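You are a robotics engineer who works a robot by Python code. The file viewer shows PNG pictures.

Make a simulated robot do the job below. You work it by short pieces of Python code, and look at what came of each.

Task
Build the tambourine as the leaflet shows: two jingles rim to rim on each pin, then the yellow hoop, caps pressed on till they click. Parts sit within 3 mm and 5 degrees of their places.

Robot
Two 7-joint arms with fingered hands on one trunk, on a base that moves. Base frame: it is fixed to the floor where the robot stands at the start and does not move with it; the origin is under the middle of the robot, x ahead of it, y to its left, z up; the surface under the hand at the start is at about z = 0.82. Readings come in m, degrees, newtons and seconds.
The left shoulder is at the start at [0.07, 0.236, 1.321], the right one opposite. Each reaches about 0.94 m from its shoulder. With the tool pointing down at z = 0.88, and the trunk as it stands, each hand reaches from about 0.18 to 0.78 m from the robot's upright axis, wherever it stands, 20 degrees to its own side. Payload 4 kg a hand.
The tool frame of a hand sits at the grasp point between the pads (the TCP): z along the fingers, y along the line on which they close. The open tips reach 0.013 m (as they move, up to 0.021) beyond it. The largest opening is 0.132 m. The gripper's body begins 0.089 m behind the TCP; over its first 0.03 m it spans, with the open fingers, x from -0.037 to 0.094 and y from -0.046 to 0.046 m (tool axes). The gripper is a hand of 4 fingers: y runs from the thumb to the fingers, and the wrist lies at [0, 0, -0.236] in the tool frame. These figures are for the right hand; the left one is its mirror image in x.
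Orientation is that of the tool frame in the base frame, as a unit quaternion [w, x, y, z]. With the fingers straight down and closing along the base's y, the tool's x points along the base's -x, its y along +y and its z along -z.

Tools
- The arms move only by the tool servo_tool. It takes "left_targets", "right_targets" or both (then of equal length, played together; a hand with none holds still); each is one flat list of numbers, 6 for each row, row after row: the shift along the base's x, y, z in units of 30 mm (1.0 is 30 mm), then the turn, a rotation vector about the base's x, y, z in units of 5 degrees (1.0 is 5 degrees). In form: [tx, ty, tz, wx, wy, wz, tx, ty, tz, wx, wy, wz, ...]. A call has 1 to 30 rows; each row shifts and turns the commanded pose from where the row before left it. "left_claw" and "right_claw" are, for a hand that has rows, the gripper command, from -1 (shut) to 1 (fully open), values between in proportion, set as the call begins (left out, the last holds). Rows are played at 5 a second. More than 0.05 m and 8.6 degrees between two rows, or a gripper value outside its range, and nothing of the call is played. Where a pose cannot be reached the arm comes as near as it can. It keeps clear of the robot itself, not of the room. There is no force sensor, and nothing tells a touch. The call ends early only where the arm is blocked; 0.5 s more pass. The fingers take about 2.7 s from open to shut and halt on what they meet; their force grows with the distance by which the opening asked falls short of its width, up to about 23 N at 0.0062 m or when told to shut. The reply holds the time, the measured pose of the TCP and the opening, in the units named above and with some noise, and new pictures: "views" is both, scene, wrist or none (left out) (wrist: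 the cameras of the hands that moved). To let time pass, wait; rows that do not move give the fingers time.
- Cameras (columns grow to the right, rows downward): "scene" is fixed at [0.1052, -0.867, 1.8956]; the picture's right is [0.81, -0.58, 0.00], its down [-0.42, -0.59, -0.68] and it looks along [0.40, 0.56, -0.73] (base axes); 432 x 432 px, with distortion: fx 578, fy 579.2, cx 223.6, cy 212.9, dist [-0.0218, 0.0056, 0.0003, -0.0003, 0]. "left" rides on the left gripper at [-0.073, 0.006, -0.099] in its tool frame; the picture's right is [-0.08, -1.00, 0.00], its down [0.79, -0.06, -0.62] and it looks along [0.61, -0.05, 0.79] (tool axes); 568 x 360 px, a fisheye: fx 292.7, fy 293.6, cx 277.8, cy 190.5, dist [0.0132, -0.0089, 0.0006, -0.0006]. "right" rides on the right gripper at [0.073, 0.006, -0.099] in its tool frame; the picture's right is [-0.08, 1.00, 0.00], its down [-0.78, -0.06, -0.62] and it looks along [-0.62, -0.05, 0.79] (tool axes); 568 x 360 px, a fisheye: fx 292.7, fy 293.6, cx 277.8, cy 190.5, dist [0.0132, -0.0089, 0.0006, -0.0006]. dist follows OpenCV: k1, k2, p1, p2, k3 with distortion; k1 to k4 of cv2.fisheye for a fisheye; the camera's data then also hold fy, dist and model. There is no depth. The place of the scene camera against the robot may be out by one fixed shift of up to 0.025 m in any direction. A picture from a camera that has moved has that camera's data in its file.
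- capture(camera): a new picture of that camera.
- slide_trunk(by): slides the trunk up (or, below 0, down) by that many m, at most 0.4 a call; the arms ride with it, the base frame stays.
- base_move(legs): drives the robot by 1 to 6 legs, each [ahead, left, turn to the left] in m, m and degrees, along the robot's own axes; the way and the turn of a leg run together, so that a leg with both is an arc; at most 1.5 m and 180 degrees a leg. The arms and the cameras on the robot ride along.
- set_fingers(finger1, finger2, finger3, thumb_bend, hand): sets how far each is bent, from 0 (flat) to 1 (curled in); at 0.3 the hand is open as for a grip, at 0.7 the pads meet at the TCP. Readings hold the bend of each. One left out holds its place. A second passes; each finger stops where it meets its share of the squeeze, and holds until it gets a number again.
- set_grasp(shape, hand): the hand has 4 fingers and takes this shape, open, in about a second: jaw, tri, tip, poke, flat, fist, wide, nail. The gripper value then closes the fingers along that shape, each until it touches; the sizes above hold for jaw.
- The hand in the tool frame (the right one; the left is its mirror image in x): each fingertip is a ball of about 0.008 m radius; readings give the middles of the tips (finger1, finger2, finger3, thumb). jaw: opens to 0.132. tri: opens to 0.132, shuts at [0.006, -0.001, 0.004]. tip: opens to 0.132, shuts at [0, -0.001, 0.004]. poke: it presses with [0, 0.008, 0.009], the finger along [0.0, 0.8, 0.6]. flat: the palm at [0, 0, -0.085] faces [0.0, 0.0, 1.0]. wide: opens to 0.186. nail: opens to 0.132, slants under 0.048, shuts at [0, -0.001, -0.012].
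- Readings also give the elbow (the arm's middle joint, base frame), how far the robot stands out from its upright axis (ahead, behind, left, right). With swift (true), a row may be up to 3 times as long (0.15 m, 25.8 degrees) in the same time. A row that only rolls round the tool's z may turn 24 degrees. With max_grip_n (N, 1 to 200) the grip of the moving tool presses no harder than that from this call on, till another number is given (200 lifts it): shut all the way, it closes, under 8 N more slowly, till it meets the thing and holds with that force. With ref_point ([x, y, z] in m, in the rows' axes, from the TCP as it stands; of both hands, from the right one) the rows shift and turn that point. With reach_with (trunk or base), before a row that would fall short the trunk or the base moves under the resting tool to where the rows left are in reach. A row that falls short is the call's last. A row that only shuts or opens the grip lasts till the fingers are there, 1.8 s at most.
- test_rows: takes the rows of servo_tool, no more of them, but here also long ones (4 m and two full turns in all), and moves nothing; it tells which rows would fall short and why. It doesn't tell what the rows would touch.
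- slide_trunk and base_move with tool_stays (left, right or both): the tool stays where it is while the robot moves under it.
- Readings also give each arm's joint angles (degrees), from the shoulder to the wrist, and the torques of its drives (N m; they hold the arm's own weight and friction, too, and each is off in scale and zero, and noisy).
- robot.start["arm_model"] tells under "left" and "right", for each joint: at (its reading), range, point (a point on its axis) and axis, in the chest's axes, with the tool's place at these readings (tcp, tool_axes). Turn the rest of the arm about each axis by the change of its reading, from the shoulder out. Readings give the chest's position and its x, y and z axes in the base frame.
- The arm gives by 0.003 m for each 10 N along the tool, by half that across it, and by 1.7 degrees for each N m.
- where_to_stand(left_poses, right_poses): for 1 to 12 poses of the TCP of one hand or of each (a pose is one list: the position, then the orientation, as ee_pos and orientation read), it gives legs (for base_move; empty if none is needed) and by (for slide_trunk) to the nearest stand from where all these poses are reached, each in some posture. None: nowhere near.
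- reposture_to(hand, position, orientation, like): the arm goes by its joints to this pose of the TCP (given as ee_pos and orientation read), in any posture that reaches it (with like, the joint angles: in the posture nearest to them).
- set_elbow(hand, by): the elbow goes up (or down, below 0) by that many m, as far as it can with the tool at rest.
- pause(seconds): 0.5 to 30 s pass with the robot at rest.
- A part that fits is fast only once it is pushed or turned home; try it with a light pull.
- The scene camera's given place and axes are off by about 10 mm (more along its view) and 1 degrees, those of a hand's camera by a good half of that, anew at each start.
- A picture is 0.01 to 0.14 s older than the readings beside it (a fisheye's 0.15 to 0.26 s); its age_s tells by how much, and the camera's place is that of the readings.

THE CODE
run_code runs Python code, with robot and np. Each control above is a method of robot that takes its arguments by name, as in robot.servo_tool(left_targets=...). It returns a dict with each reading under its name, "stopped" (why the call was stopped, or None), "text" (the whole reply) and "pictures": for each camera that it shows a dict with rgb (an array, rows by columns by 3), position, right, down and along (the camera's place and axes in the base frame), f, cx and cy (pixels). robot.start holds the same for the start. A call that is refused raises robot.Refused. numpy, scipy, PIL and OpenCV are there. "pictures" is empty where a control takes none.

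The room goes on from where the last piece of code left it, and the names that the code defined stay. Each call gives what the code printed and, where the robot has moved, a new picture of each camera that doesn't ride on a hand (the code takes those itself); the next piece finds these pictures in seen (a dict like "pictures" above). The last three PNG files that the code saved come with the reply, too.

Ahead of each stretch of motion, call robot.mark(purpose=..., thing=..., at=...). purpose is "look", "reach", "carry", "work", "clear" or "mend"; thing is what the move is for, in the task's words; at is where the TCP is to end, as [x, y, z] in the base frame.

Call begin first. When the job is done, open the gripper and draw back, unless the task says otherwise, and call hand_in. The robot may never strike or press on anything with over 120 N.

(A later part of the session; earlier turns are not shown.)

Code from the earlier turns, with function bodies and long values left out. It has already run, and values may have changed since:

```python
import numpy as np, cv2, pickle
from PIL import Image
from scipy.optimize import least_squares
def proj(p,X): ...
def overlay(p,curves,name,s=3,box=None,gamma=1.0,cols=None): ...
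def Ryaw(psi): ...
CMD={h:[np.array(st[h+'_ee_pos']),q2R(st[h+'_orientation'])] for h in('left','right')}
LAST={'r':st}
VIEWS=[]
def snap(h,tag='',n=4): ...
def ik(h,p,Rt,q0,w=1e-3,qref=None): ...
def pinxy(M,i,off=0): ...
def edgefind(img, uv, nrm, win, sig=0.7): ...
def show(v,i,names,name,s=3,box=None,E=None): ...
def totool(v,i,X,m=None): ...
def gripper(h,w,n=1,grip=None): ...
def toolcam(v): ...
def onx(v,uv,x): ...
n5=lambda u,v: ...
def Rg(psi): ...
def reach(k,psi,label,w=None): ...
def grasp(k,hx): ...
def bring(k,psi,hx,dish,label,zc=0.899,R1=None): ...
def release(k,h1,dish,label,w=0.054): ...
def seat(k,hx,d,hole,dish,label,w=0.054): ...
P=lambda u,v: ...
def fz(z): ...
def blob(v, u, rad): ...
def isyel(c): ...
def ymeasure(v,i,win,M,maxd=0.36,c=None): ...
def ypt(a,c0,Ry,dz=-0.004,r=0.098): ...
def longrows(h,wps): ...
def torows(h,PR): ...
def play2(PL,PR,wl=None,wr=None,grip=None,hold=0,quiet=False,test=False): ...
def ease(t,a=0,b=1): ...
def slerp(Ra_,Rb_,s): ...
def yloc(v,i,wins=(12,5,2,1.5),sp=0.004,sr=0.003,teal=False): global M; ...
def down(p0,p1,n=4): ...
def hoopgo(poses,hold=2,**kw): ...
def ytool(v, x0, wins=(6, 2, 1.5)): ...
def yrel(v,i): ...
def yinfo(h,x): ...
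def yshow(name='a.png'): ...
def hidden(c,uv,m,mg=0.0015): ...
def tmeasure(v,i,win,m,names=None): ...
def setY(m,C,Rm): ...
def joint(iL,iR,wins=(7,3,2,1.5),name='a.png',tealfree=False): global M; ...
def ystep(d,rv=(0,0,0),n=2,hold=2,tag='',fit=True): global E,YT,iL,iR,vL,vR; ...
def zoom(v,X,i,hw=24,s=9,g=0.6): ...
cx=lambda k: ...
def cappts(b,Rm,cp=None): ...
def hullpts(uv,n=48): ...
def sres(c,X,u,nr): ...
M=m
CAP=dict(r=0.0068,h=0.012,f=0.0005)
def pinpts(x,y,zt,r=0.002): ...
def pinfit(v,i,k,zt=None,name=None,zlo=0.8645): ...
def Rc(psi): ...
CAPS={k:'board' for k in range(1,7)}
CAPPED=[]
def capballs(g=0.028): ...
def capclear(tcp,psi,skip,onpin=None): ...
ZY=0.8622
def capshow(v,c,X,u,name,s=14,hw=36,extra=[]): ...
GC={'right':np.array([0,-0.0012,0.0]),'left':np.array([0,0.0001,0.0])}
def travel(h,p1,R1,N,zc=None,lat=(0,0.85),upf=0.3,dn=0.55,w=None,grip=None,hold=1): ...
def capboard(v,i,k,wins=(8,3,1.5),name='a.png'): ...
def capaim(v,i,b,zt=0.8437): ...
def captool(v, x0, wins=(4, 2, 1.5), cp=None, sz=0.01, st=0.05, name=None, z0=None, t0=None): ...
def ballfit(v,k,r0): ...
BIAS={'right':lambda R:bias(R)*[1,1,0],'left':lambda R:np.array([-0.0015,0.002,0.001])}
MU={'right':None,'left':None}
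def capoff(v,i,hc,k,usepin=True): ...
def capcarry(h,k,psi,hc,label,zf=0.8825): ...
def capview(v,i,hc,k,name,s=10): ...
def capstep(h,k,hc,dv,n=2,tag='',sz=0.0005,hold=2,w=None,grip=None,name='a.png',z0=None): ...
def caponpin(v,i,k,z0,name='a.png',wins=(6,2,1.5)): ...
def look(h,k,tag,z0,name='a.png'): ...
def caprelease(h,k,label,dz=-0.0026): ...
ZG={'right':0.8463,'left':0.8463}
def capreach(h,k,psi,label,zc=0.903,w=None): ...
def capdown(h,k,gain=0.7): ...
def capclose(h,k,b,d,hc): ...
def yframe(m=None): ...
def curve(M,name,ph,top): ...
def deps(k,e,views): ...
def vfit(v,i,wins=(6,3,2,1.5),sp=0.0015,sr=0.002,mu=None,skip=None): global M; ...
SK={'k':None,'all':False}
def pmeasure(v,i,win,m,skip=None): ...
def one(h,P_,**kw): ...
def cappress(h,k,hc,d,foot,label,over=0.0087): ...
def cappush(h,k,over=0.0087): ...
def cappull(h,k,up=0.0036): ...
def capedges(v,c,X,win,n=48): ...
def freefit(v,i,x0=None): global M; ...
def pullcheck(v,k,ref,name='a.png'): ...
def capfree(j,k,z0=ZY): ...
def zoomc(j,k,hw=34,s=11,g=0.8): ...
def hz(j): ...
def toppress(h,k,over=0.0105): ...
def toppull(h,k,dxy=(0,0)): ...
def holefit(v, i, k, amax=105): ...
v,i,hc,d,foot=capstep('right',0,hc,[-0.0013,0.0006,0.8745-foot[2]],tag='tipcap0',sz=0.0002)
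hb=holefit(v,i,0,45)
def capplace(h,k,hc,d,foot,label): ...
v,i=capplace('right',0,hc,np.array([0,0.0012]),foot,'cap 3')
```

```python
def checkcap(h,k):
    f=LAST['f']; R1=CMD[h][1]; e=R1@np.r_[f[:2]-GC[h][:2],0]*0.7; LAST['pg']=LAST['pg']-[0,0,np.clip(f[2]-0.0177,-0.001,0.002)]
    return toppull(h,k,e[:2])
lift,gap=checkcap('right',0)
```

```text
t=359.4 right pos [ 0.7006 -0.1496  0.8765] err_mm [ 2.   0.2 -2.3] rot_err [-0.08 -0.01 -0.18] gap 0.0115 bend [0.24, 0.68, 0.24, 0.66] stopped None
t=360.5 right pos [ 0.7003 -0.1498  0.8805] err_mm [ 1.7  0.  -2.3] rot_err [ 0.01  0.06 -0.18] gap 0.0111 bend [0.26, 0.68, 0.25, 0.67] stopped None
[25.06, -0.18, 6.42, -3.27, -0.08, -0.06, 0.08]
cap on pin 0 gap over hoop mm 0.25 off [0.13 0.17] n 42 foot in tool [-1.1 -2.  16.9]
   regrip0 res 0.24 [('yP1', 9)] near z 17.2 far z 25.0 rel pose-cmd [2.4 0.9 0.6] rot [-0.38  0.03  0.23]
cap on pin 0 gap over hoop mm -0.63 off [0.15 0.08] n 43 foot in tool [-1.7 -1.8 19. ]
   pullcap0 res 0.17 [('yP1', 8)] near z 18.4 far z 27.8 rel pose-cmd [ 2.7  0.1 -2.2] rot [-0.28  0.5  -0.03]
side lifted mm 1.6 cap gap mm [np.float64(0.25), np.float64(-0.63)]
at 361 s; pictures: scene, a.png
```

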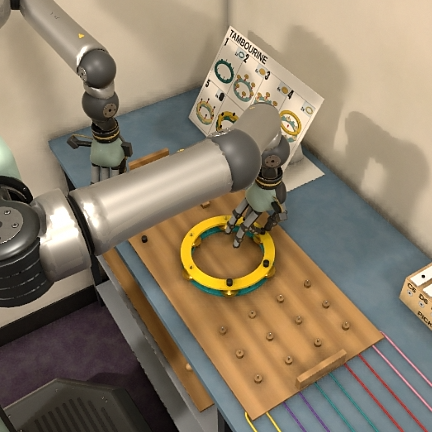

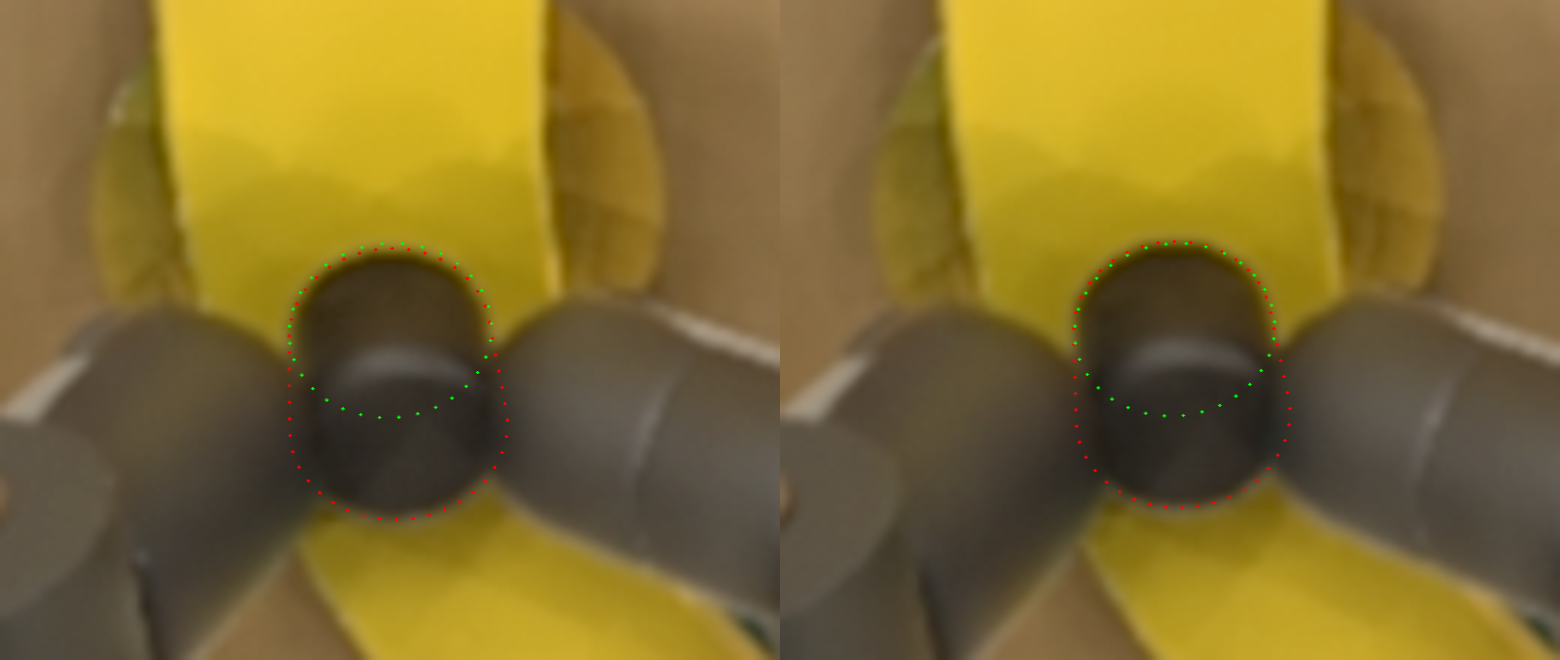

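```python
v,i,x=caprelease('right',0,'cap 3',dz=-0.0034); CAPS[4]='on'; SK.update(k=None,all=False)
def ballcal(h,idx):
    x=np.array([0,0,0,0.0077,0.0088]); items=[(j,k) for j in idx for k in((0,1,2,3) if abs(VIEWS[j]['tips'][0][1]-VIEWS[j]['tips'][1][1])<0.01 else (1,3))]; e=np.zeros((len(items),3))
    def sil(c,X,r,a,sgn):
        d=X-c['position']; D=np.linalg.norm(d); d/=D; ey=np.array([0,sgn,0.]); ey-=d*(ey@d); ey/=np.linalg.norm(ey); ex=np.cross(d,ey); ex*=np.sign(ex@-c['down'])
        return X-d*r*r/D+r*np.sqrt(1-r*r/D/D)*(np.outer(np.cos(a),ey)+np.outer(np.sin(a),ex))
    a=np.radians(np.arange(-40,71,8.))
    for win in(5,2,1.5):
        D_=[]
        for n,(j,k) in enumerate(items):
            w=VIEWS[j]; c=toolcam(w); X=w['tips'][k]+x[:3]+e[n]; uv=proj(c,sil(c,X,x[3+(k==3)],a,1 if k==3 else -1)); nr=uv-proj(c,X); nr/=np.linalg.norm(nr,axis=1)[:,None]
            d,g=edgefind(-w['rgb'].astype(float).max(2),uv,nr,win); ok=g>9; D_.append((c,ok,(uv+d[:,None]*nr)[ok],nr[ok]))
        rob=lambda r:np.sign(r)*1.5*np.sqrt(np.log1p((r/1.5)**2))
        def f(z):
            out=[z[5:]/0.0005]
            for n,(j,k) in enumerate(items):
                c,ok,u,nr=D_[n]
                if ok.sum()>4: out.append(rob(((proj(c,sil(c,VIEWS[j]['tips'][k]+z[:3]+z[5+3*n:8+3*n],z[3+(k==3)],a[ok],1 if k==3 else -1))-u)*nr).sum(1)/0.4))
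            return np.concatenate(out)
        o=least_squares(f,np.r_[x,e.ravel()],x_scale=1e-3); x=o.x[:5]; e=o.x[5:].reshape(-1,3)
    sd=np.sqrt(np.diag(np.linalg.inv(o.jac.T@o.jac)))[:5]; print(h,np.round(x*1000,2),'sd',np.round(sd*1000,2)); return x
ballcal('right',[0,3,5,109,126,138,159]); xl=ballcal('left',[1,4,107,108,110,124])
```

```text
t=362.9 right pos [ 0.6995 -0.1497  0.8786] err_mm [ 0.9  0.1 -0.8] rot_err [ 0.01  0.06 -0.18] gap 0.0276 bend [0.02, 0.62, 0.02, 0.62] stopped None
view 169 relcap0 n 117 [('yP1', 12)] res 0.28 dv [ 1.   1.4 -1.6  4.   0.8  0.7] true-cmd [ 2.2 -0.3  1.3] z 0.8807 hoop 0.6042 -0.1433 -3.09
cap on pin 0 gap over hoop mm -0.48 off [0.15 0.02] n 64 foot in tool [-2.  -2.  18.9]
   tips [[-0.0003, 0.0218, 0.0046], [-0.0003, -0.0238, 0.0041]] torques [23.26, -0.01, 6.19, -2.83, -0.14, -0.05, 0.12]
right [-0.54 -0.94  0.11  7.55  9.18] sd [0.2  0.15 0.28 0.07 0.1 ]
left [-0.84  0.36 -0.46  7.79  9.43] sd [0.2  0.16 0.27 0.08 0.13]
at 363 s; pictures: scene, a.png
```

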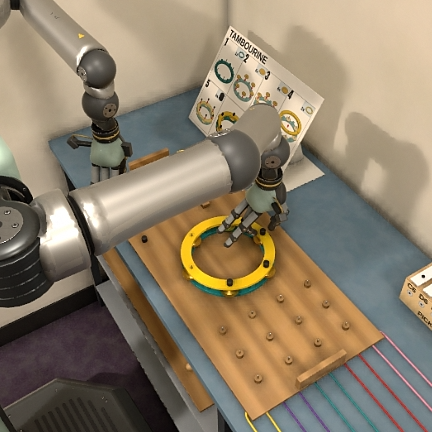

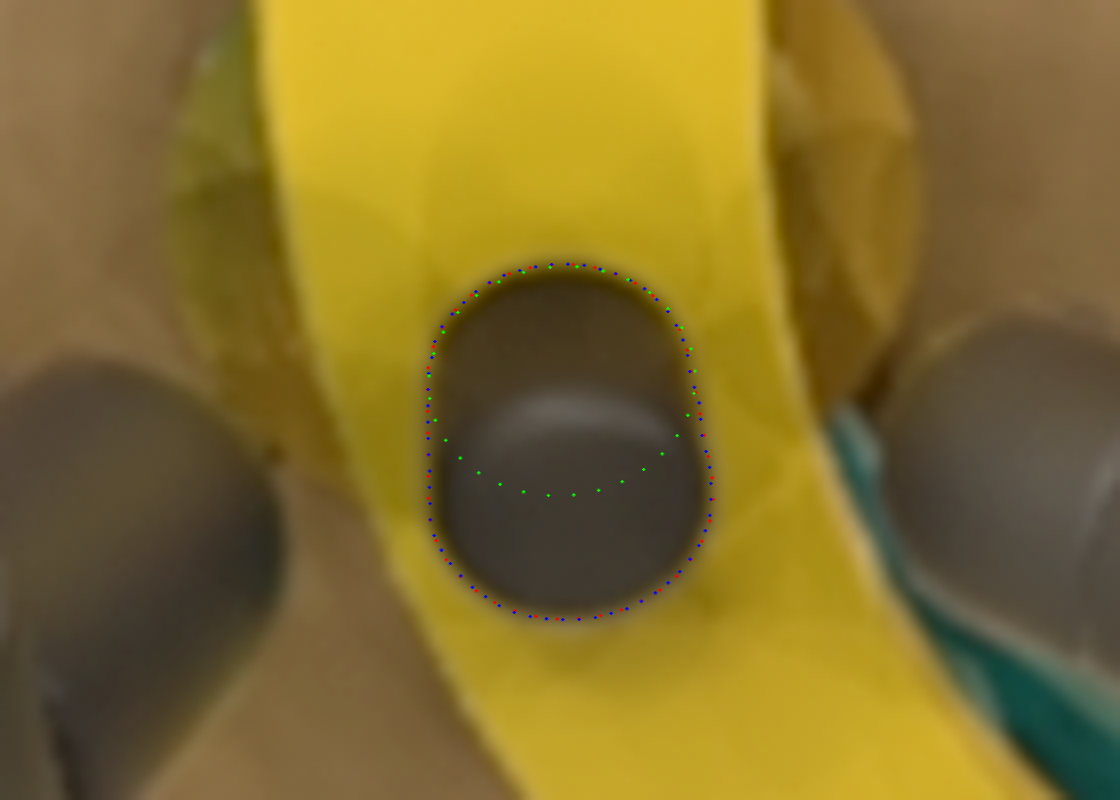

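```python
GC['left']=np.array([-0.0001,0.0001,0]); ZG['left']=0.8458; MU['left']=np.array([0.5,1.5,-0.5,6,5,0])/1000
W=[]
for c_,pc,k,pk in((2,132,1,140),(1,105,3,90),(3,65,2,42)):
    a=np.array([M[f'c{c_}x'],M[f'c{c_}y'],0.846]); b_=np.r_[pinxy(M,k),0.869]; u_=np.array([0,0,0.05])
    W+=[(a,Rc(pc)),(a+u_,Rc(pc)),(b_+u_*0.6,Rc(pk)),(b_,Rc(pk)),(b_+u_*0.7,Rc(pk))]
    print(c_,capclear(a,pc,c_),k,capclear(b_+[0,0,0.01],pk,None,k))
print(robot.test_rows(left_targets=longrows('left',W))['text'])
q=np.array(LAST['r']['left_joint angles'])
for p,Rm in W[::5]+W[3::5]:
    q,e=ik('left',p,Rm,q); print(np.round(p,3),np.round(q),round(e,3))
vq=VIEWS[124]; 
for k in range(6): M[f'v124_{k}']=MU['left'][k]
Mk=dict(M); cs_=list(CAPPED); CAPPED[:]=[]; vfit(vq,124,mu=MU['left'],sr=0.005); CAPPED[:]=cs_
for k in('tx','ty','tyaw','yx','yy','yyaw'): M[k]=Mk[k]
for k in(2,1): capboard(vq,124,k,name=None)
```

```text
2 (np.float64(13.8), 'block') 1 (np.float64(46.6), 'j2')
1 (np.float64(65.8), 'block') 3 (np.float64(60.9), 'j2')
3 (np.float64(42.8), 'j2') 2 (np.float64(41.0), 'cap3')
left hand would fall short: row 3, 4 (row 3: the arm would meet the other arm; short by 0.008 m and 0.0 degrees; another posture of the arm reaches the last pose; with reach_with the robot looks for a place from which the rows are in reach)
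left fingertips at the last pose, as now bent (base frame): [[0.554, -0.016, 0.901], [0.537, -0.031, 0.9], [0.52, -0.047, 0.901], [0.579, -0.079, 0.9]]
[0.456 0.109 0.846] [  85.   38. -116.  117.  -64.  -15.   28.] 0.0
[0.467 0.206 0.846] [  83.   53. -113.  115.  -66.  -14.  -15.] 0.0
[0.471 0.023 0.846] [  88.   19. -119.  109.  -63.   -9.  -27.] 0.0
[ 0.658 -0.061  0.869] [  87.   -1. -116.   58.  -65.   13.   22.] 0.0
[ 0.506 -0.138  0.869] [  89.   -6. -116.   85.  -65.    4.    1.] 0.0
[ 0.56  -0.056  0.869] [  91.    4. -118.   85.  -64.    5.  -56.] 0.0
view 124 waitC n 81 [] res 0.1 dv [-0.7  3.6  0.6  2.5  3.2  0.4] true-cmd [-2.5 -0.3  2.6] z 0.9476 hoop 0.6042 -0.1431 -3.18
cap 2 [0.4572 0.1068 0.0068] n 48 res 0.12 foot in tool [  5.1   12.33 118.64] neck [  5.06  12.34 108.44]
cap 1 [0.4672 0.205  0.0068] n 48 res 0.07 foot in tool [-63.78 -58.32 118.89] neck [-63.83 -58.31 108.69]
at 363 s; pictures: scene
```

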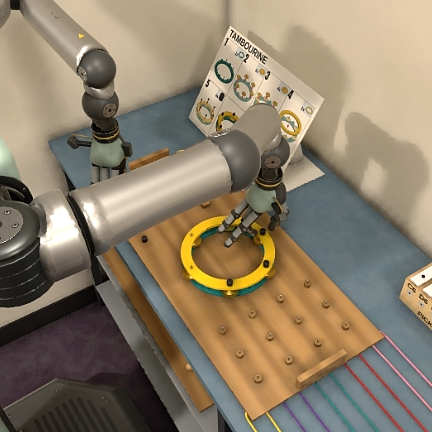

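```python
BIAS['left']=lambda R:np.array([-0.002,0.0005,0.002])
R1=Rc(132); X=np.array([M['c2x'],M['c2y'],0.8413]); tp=X-R1@(GC['left']+[0,0,0.0045])-BIAS['left'](R1); t1=tp+[0,0,0.018]
robot.mark(purpose='reach',thing='cap 4',at=[float(x) for x in tp])
LAST['r']=robot.set_grasp(shape='tip',hand='left')
(p0,R0_),(q0,Q0)=CMD['left'],CMD['right']; rest=np.array([0.57,-0.39,0.975]); N=19; PL=[];PR=[]
for s in np.arange(1,N+1)/N:
    PL.append((np.r_[p0[:2]+(t1-p0)[:2]*ease(s,0,0.7),p0[2]+(t1-p0)[2]*ease(s,0.2,1)],slerp(R0_,R1,ease(s,0,0.7))))
    PR.append((np.r_[q0[:2]+(rest-q0)[:2]*ease(s,0.15,1),q0[2]+(rest-q0)[2]*ease(s,0,0.45)],slerp(Q0,Ryaw(85),ease(s,0.15,1))))
play2(PL,PR,wl=0.028,grip=3,hold=2)
v=snap('left','hoverc2'); i=len(VIEWS)-1; E=vfit(v,i,mu=MU['left'],sr=0.005); b=capboard(v,i,2); print(capaim(v,i,b,ZG['left']),v['tips']); show(v,i,['yO','yI'],'b.png',s=2,E=E)
hc=captool(v,np.r_[totool(v,i,b),np.radians(2.3),0],st=0.003)
```

```text
t=369.0 left pos [0.4565 0.1078 0.8625] err_mm [-2.9  1.4  0.7] rot_err [ 0.16  0.28 -0.32] gap 0.0298 bend [0.01, 0.62, 0.01, 0.61] stopped None
t=369.0 right pos [ 0.5736 -0.3893  0.9734] err_mm [ 3.6  0.7 -1.6] rot_err [ 0.01  0.16 -0.27] gap 0.0276 bend [0.01, 0.62, 0.02, 0.62] stopped None
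view 170 hoverc2 n 66 [] res 0.17 dv [-0.7  4.  -3.3 10.8  7.5  0.4] true-cmd [-3.1  2.1  6. ] z 0.8678 hoop 0.6043 -0.1432 -3.48
cap 2 [0.4575 0.1076 0.007 ] n 47 res 0.15 foot in tool [ 2.22 -1.56 38.77] neck [ 2.04 -1.19 28.58]
[ 0.0015 -0.001  -0.022 ] [[-0.0229  0.103  -0.0119]
 [-0.0004  0.0228  0.0051]
 [ 0.0231  0.1024 -0.0117]
 [ 0.     -0.0244  0.0033]]
cap in tool: foot [ 1.34 -1.53 37.48] tilt [ 2.3 -0.1] n 64 res 0.12
at 369 s; pictures: scene, a.png, b.png
```

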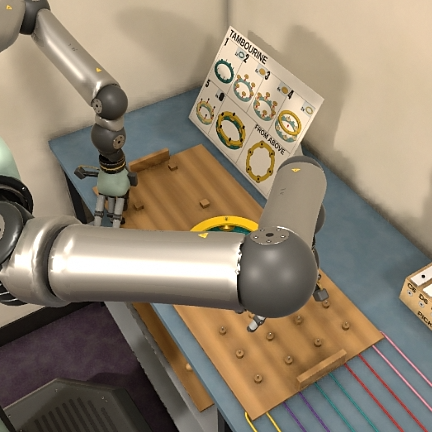

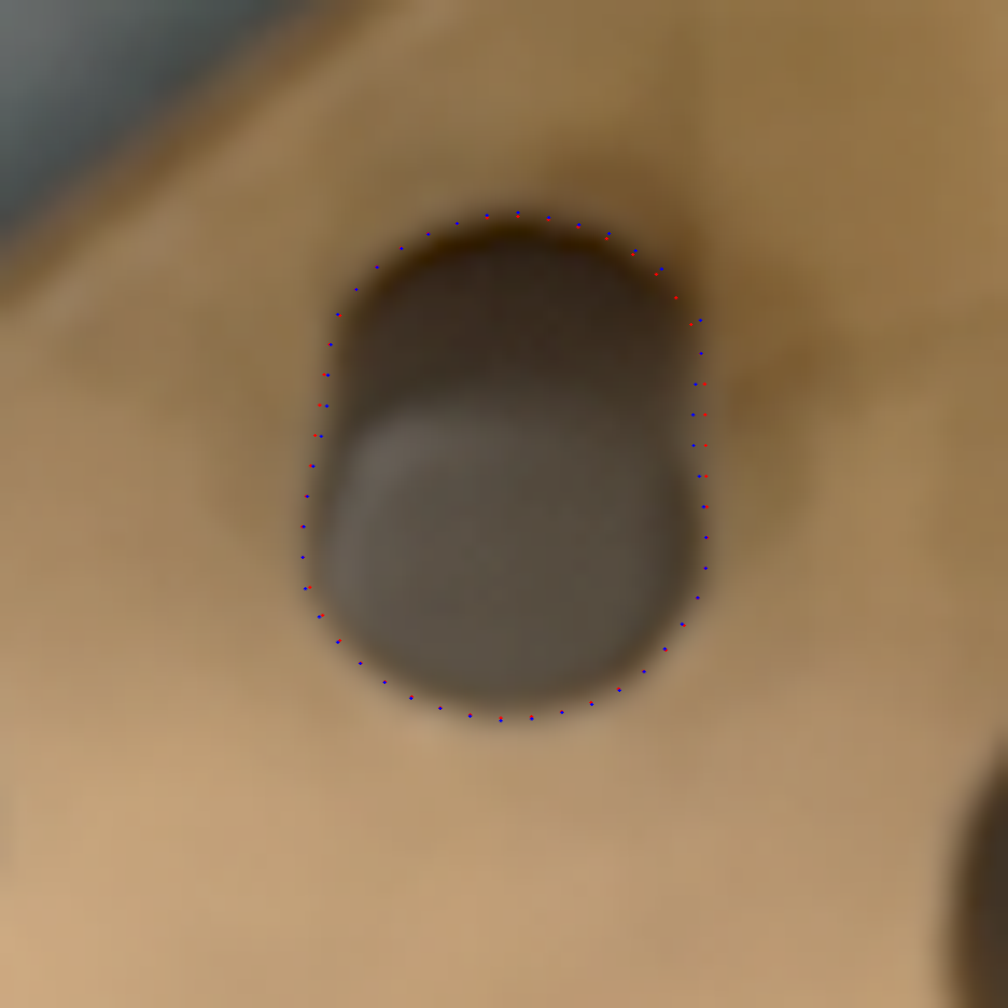

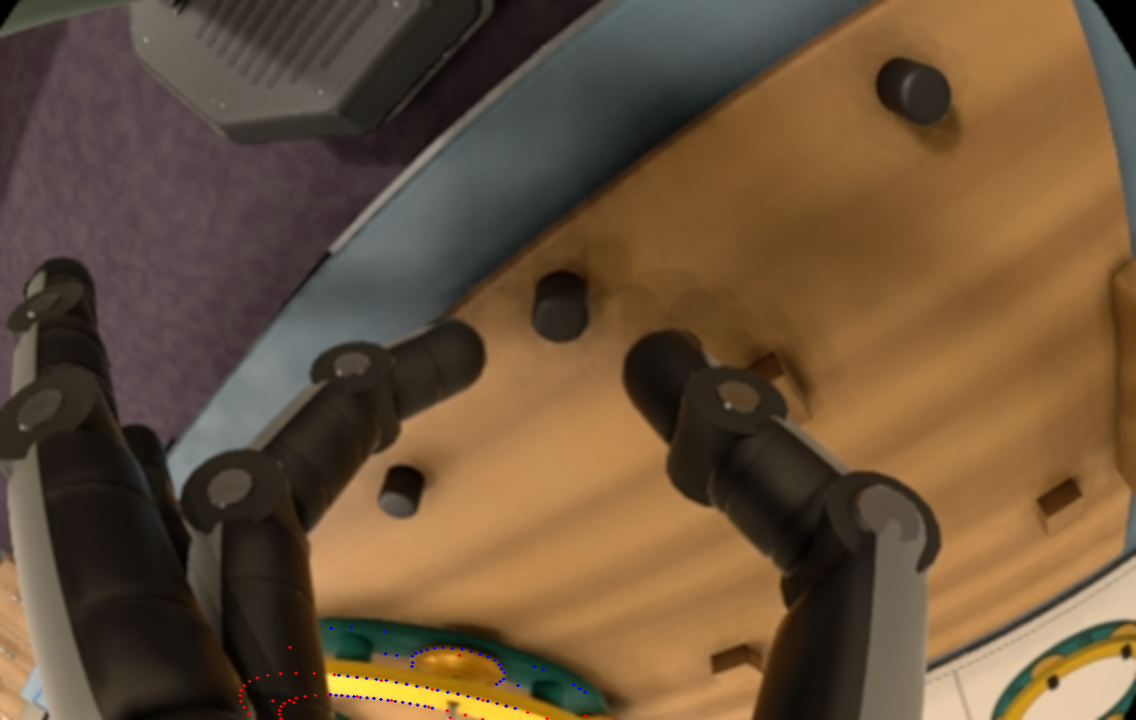

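```python
p0,R1=CMD['left']; dd=R1@np.array([0.0003,-0.00125,0])*0.8; dd[2]=-0.0183
r=one('left',[(p,R1) for p in down(p0,p0+dd)],hold=2)
v=snap('left','atc2'); i=len(VIEWS)-1; print(v['tips'],r['left_joint torques'])
for r_ in(0.00694,0.00687): hc=captool(v,np.r_[0,0,0.0175,np.radians(2.3),0],st=0.003,cp=dict(CAP,r=r_),wins=(8,3,1.5),name='a.png')
Image.fromarray(np.hstack([overlay(VIEWS[j],[],None,s=5,box=(200,130,360,230),gamma=0.6) for j in(170,171)])).save('b.png')
for j in(170,171): print([(np.round(q[0],1)) for q in(ballfit(VIEWS[j],3,0.0092),ballfit(VIEWS[j],1,0.0077))])
```

```text
t=370.3 left pos [0.4588 0.1076 0.8446] err_mm [-1.5  0.7  1.1] rot_err [ 0.21  0.38 -0.32] gap 0.0298 bend [0.01, 0.62, 0.01, 0.61] stopped None
[[-0.0229  0.103  -0.0119]
 [-0.0004  0.0228  0.0051]
 [ 0.0229  0.1035 -0.0118]
 [ 0.     -0.0244  0.0033]] [17.14, -0.12, 6.96, -1.1, -0.26, 0.12, -0.08]
cap in tool: foot [ 0.35  0.76 17.54] tilt [ 2.2 -0. ] n 58 res 0.11
cap in tool: foot [-0.17  0.79 16.81] tilt [ 2.2 -0. ] n 58 res 0.11
[array([332.4, 186.7,  21.7]), array([224.1, 177.5,  18.3])]
[array([332.5, 186.7,  21.7]), array([224.3, 177.7,  18.2])]
at 370 s; pictures: scene, a.png, b.png
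```

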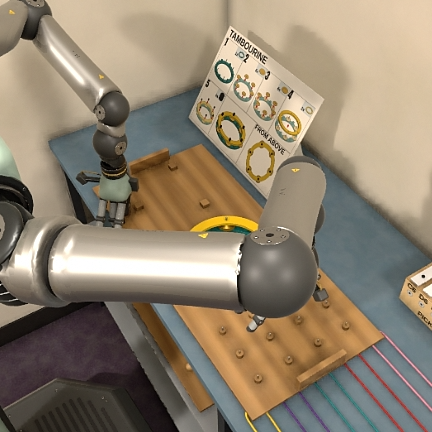

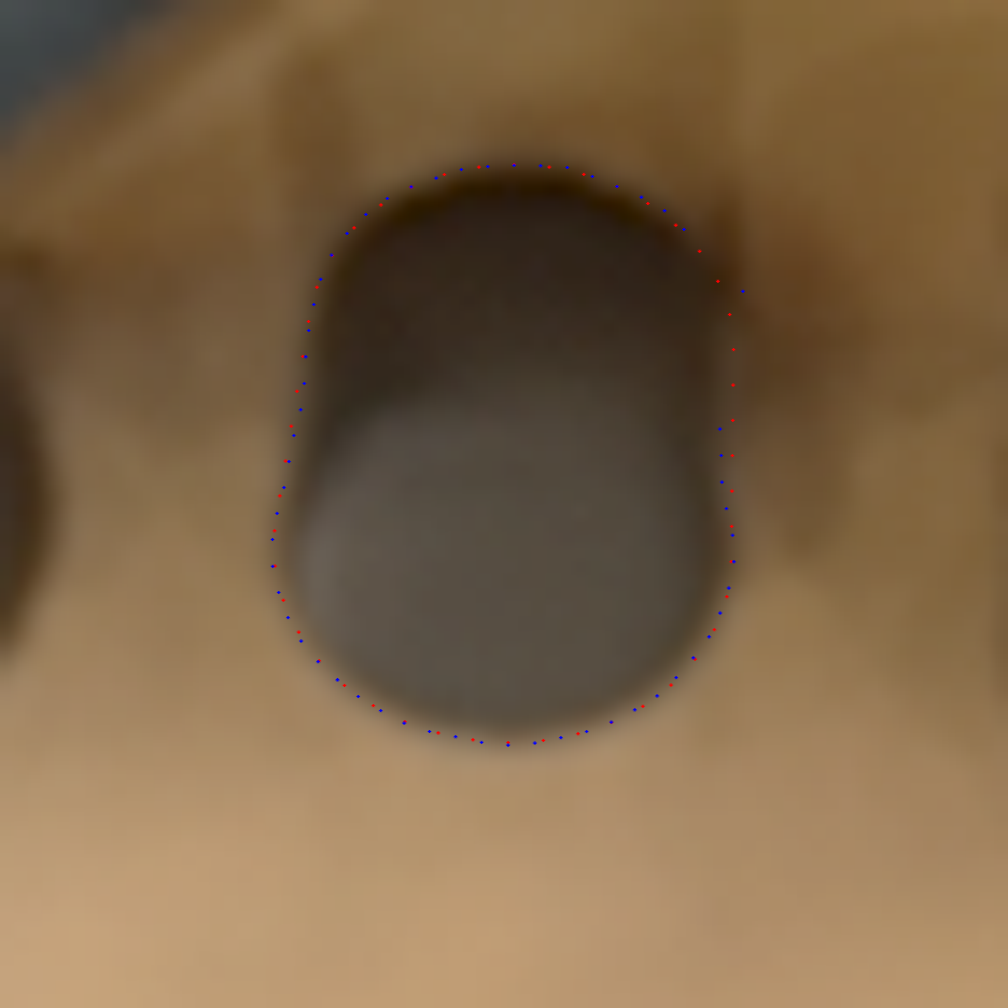

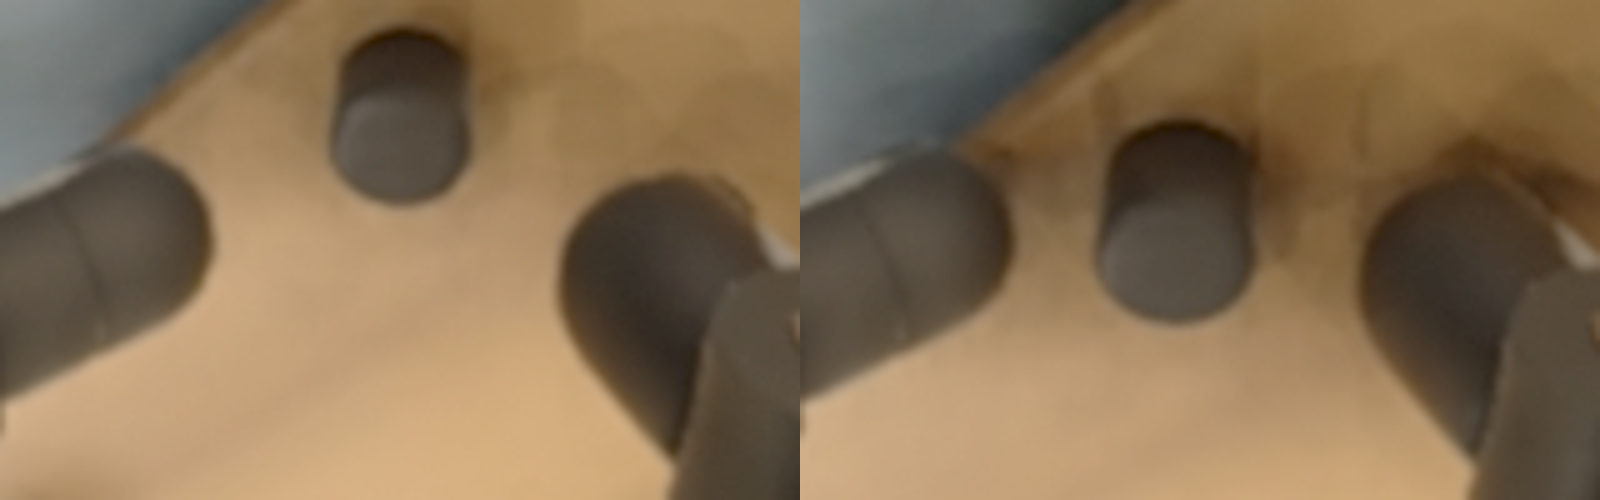

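```python
def capclose2(h,k,hc,dz):
    p0,R1=CMD[h]; e=np.r_[hc[0]-GC[h][0],hc[1]+0.0004-GC[h][1],0]; assert np.linalg.norm(e)<0.003
    r=one(h,[(p0+R1@e*0.7+[0,0,dz],R1)],wl=0.004,wr=0.004,grip=3,hold=8)
    v=snap(h,f'gripc{k}'); z0=hc[2]+dz
    h2=captool(v,np.r_[GC[h][:2],z0,hc[3:]],sz=0.0003,st=0.05,name='a.png',wins=(6,2,1.5)); CAPS[k]='held'; LAST['hc']=h2; print(v['tips'][[1,3]].tolist())
    assert 0.006<r[h+'_finger_gap']<0.0145 and abs(h2[0]-GC[h][0])<0.002 and r[h+'_bend'][0]>0.05
    return h2
hc[0]=0.0001; hc[2]=0.0172
hc=capclose2('left',2,hc,-0.0005)
```

```text
t=373.3 left pos [0.4573 0.1064 0.845 ] err_mm [-2.6  0.1  2. ] rot_err [ 0.27  0.23 -0.32] gap 0.0098 bend [0.14, 0.67, 0.14, 0.67] stopped None
cap in tool: foot [-0.44 -0.39 16.75] tilt [2.1 1.7] n 27 res 0.05
[[0.0, 0.0129, 0.0049], [-0.0003, -0.0154, 0.0041]]
at 373 s; pictures: scene, a.png
```

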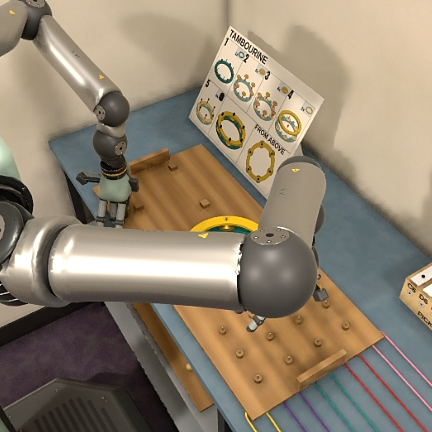

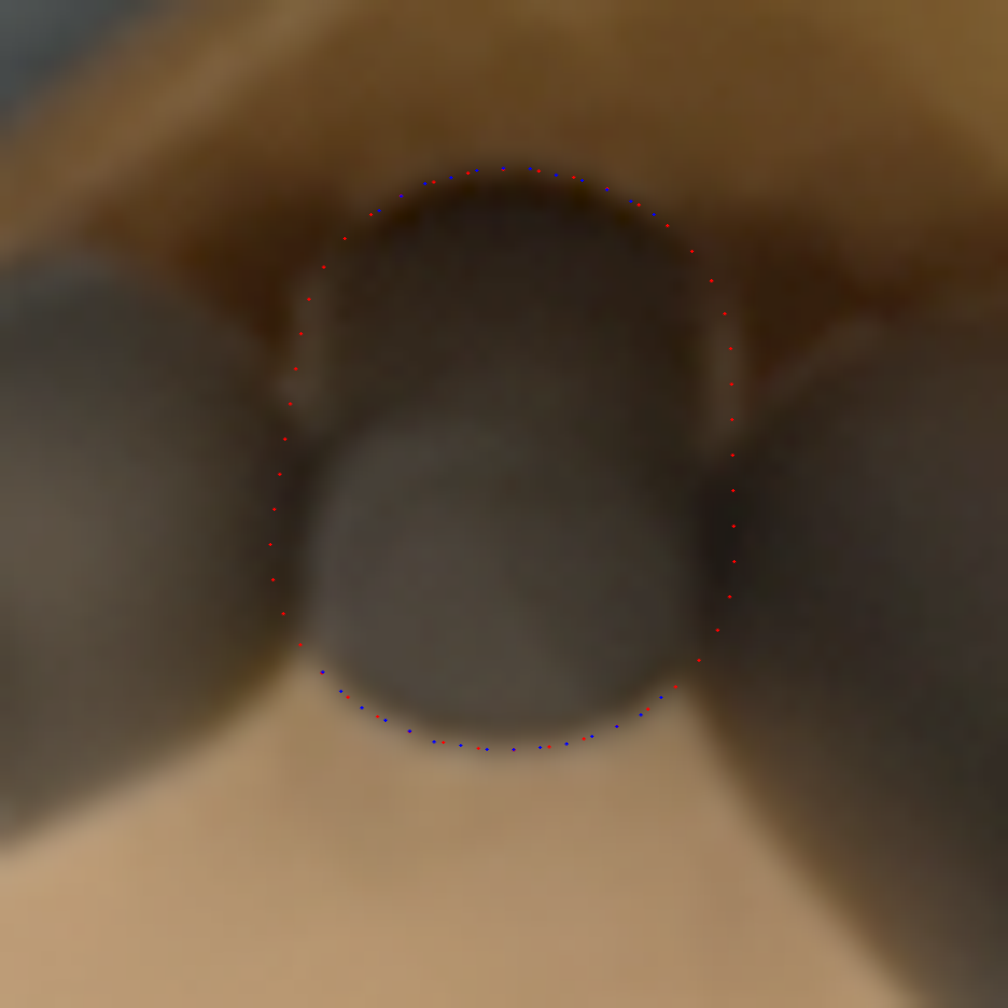

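```python
BIAS['left']=lambda R:np.array([-0.0015,0.0015,0.0015])
M['tyaw']=M['yyaw']=np.radians(-3.1); SK.update(k=1,all=False)
v,i,hc,d,foot=capcarry('left',1,140,hc,'cap 4'); hb=holefit(v,i,1)
```

```text
clear at pin (np.float64(47.5), 'j2')
t=378.0 left pos [ 0.6567 -0.0627  0.9   ] err_mm [-3.2 -0.2  2.3] rot_err [-0.05 -0.09 -0.13] gap 0.0099 bend [0.14, 0.67, 0.14, 0.67] stopped None
view 173 hover_cap1 n 223 [('yP0', 32), ('yP1', 12), ('yP3', 15), ('yP4', 30)] res 0.39 dv [-1.4  2.6  0.2  3.2 12.6  2.2] true-cmd [-1.9  0.5  4.6] z 0.9024 hoop 0.6043 -0.1431 -3.36
cap in tool: foot [ 0.04 -0.24 17.13] tilt [4.1 2.1] n 45 res 0.12
pin-foot mm [0.52 1.17] foot z 0.8852 lean [-2.9 -0.6]
pin seen off model mm [-0.58 -0.21] 14
hole off model mm [-0.09 -0.09] n 25
at 378 s; pictures: scene, a.png, b.png
```

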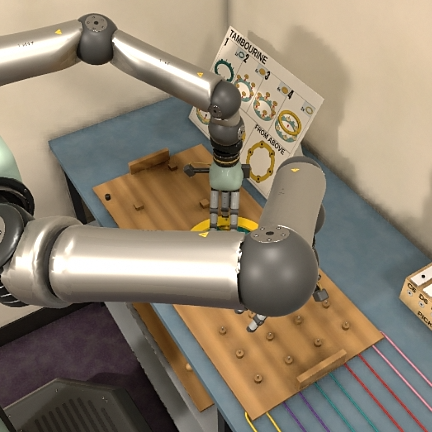

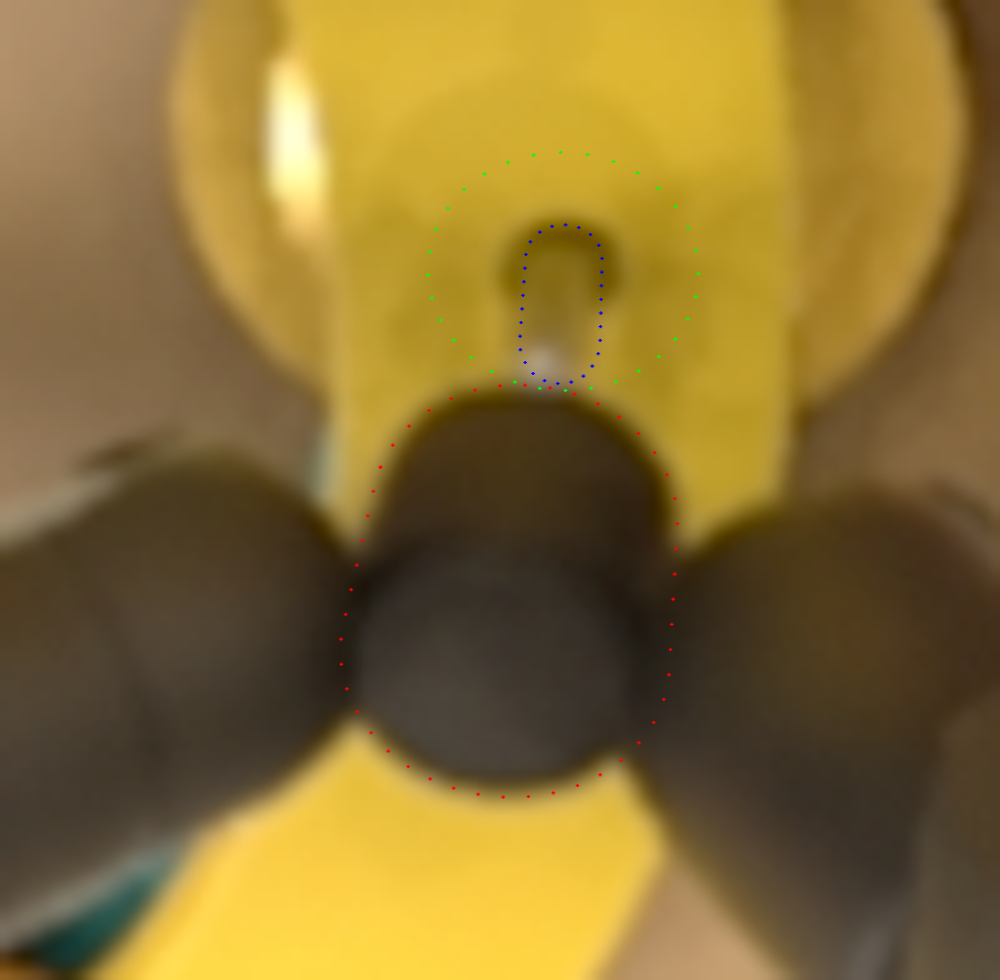

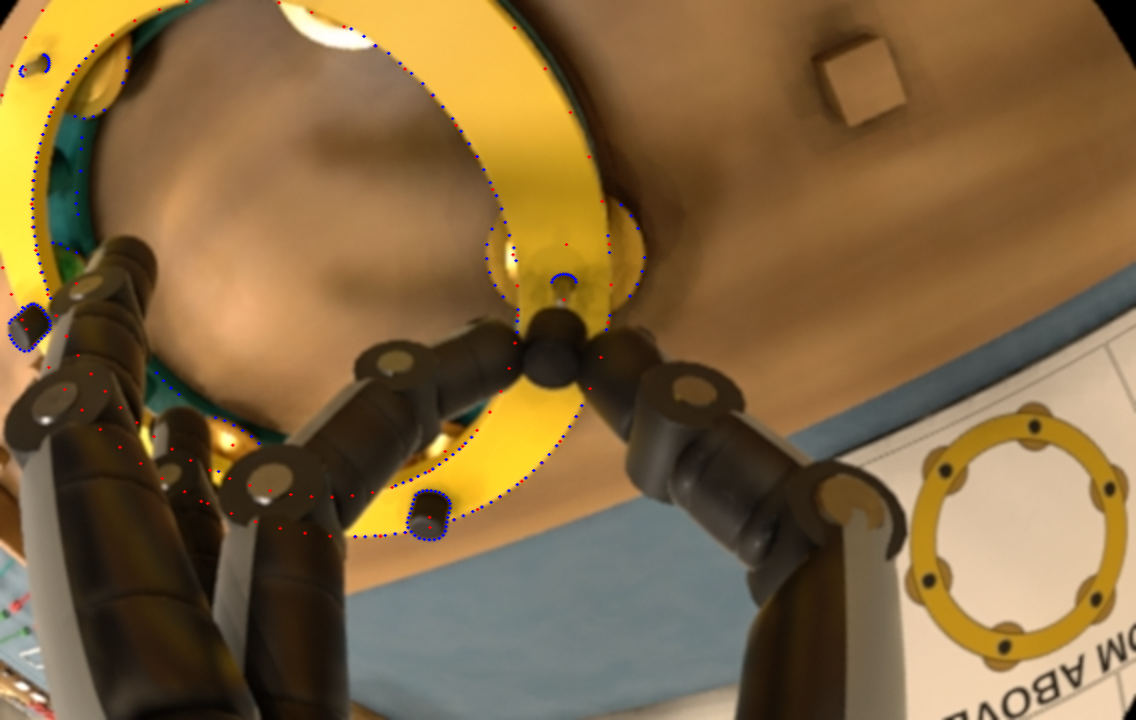

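```python
SK.update(k=1,all=True); v,i,hc,d,foot=capstep('left',1,hc,[0.0003,0.0004,0.8745-foot[2]],tag='tipcap1',sz=0.0002); hb=holefit(v,i,1,45)
```

```text
t=378.9 left pos [ 0.6565 -0.0596  0.8891] err_mm [-3.7  2.5  2.1] rot_err [-0.01  0.02 -0.13] gap 0.0099 bend [0.14, 0.67, 0.14, 0.67] stopped None
view 174 tipcap1 n 128 [('yP0', 32)] res 0.29 dv [-0.4  2.3  0.7  6.5  7.5 -2.3] true-cmd [-1.4  1.4  3.5] z 0.8906 hoop 0.6042 -0.143 -3.56
cap in tool: foot [ 0.02 -0.26 17.18] tilt [4.2 1.3] n 40 res 0.19
pin-foot mm [ 0.07 -0.21] foot z 0.8734 lean [-2.  -1.1]
   tips [[-0.0002, 0.0123, 0.006], [0.0001, -0.014, 0.0031]] torques [23.96, 0.2, 6.75, -3.35, -0.17, 0.05, -0.21]
hole off model mm [ 0.02 -0.01] n 25
at 379 s; pictures: scene, a.png
```

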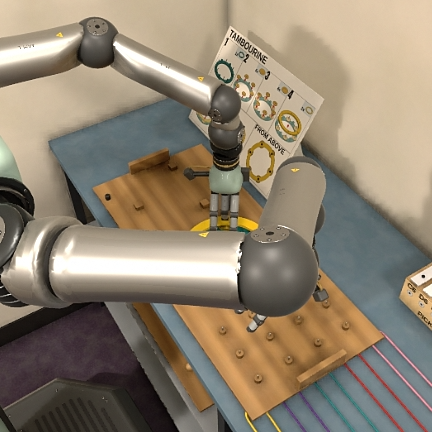

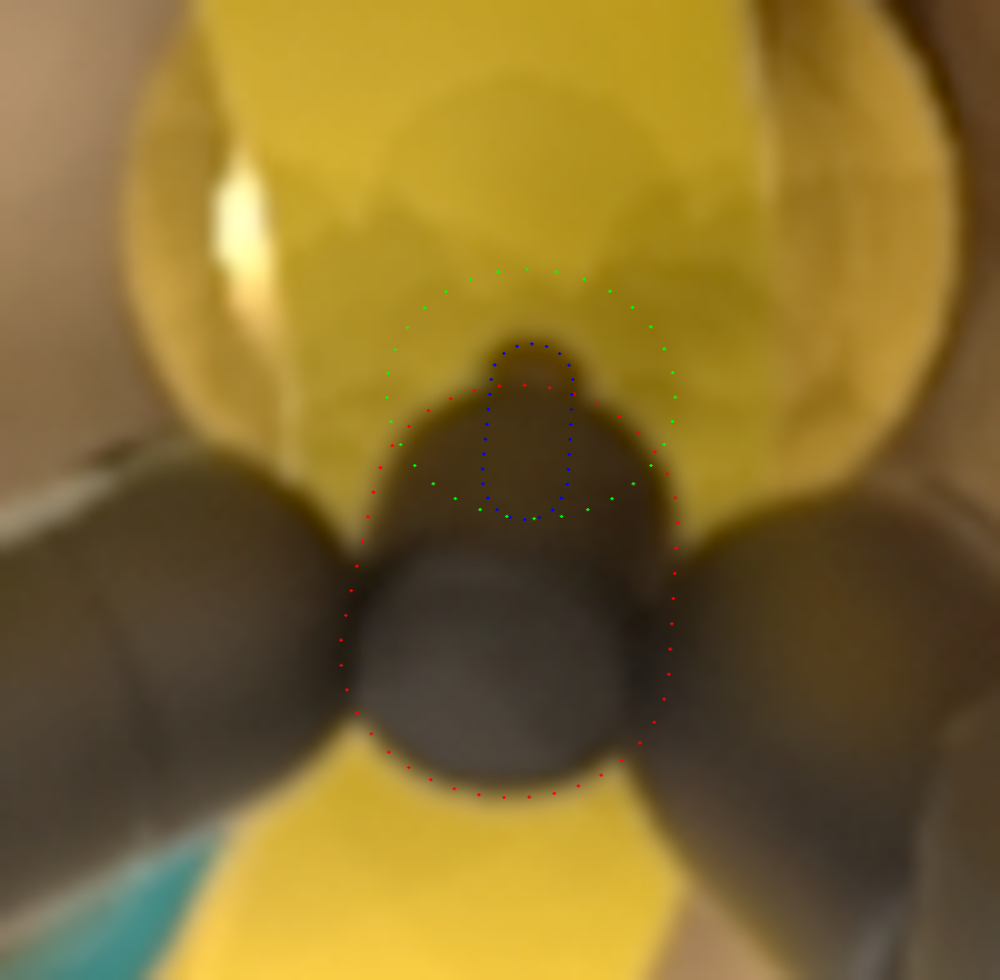

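```python
v,i=capplace('left',1,hc,d+hb,foot,'cap 4')
```

```text
t=380.4 left pos [ 0.6571 -0.0628  0.8763] err_mm [-3.2 -0.4  0.1] rot_err [-0.05 -0.09 -0.13] gap 0.01 bend [0.14, 0.67, 0.14, 0.66] stopped None
cap in tool: foot [ 0.54 -0.7  17.16] tilt [4.4 1.9] n 41 res 0.13
hole in tool [-0.3 -0.9 17.5]
t=382.0 left pos [ 0.6571 -0.0626  0.876 ] err_mm [-3.2 -0.2 -0.2] rot_err [-0.05 -0.09 -0.13] gap 0.0205 bend [0.07, 0.63, 0.0, 0.63] stopped None
cap on pin 1 gap over hoop mm 1.21 off [-0.23 -0.45] n 63 foot in tool [-0.  -0.2 16.1]
t=386.1 left pos [ 0.6586 -0.0643  0.8854] err_mm [-1.7 -1.9  9.8] rot_err [-0.09 -0.2  -0.13] gap 0.0 bend [0.25, 0.72, 0.26, 0.71] stopped None
0.20511232304496402 [-1.8 -0.1 11.9] [ 0.59 -0.89  0.71] [[-0.0003, 0.0032, 0.0039], [-0.0004, -0.0063, 0.0034]] [14.14, -0.49, 2.39, -3.77, 0.23, -0.76, -0.26]
cap on pin 1 gap over hoop mm 0.19 off [-0.25 -0.32] n 26 foot in tool [-0.9 -1.1 25.1]
at 386 s; pictures: scene, c.png, b.png, a.png
```

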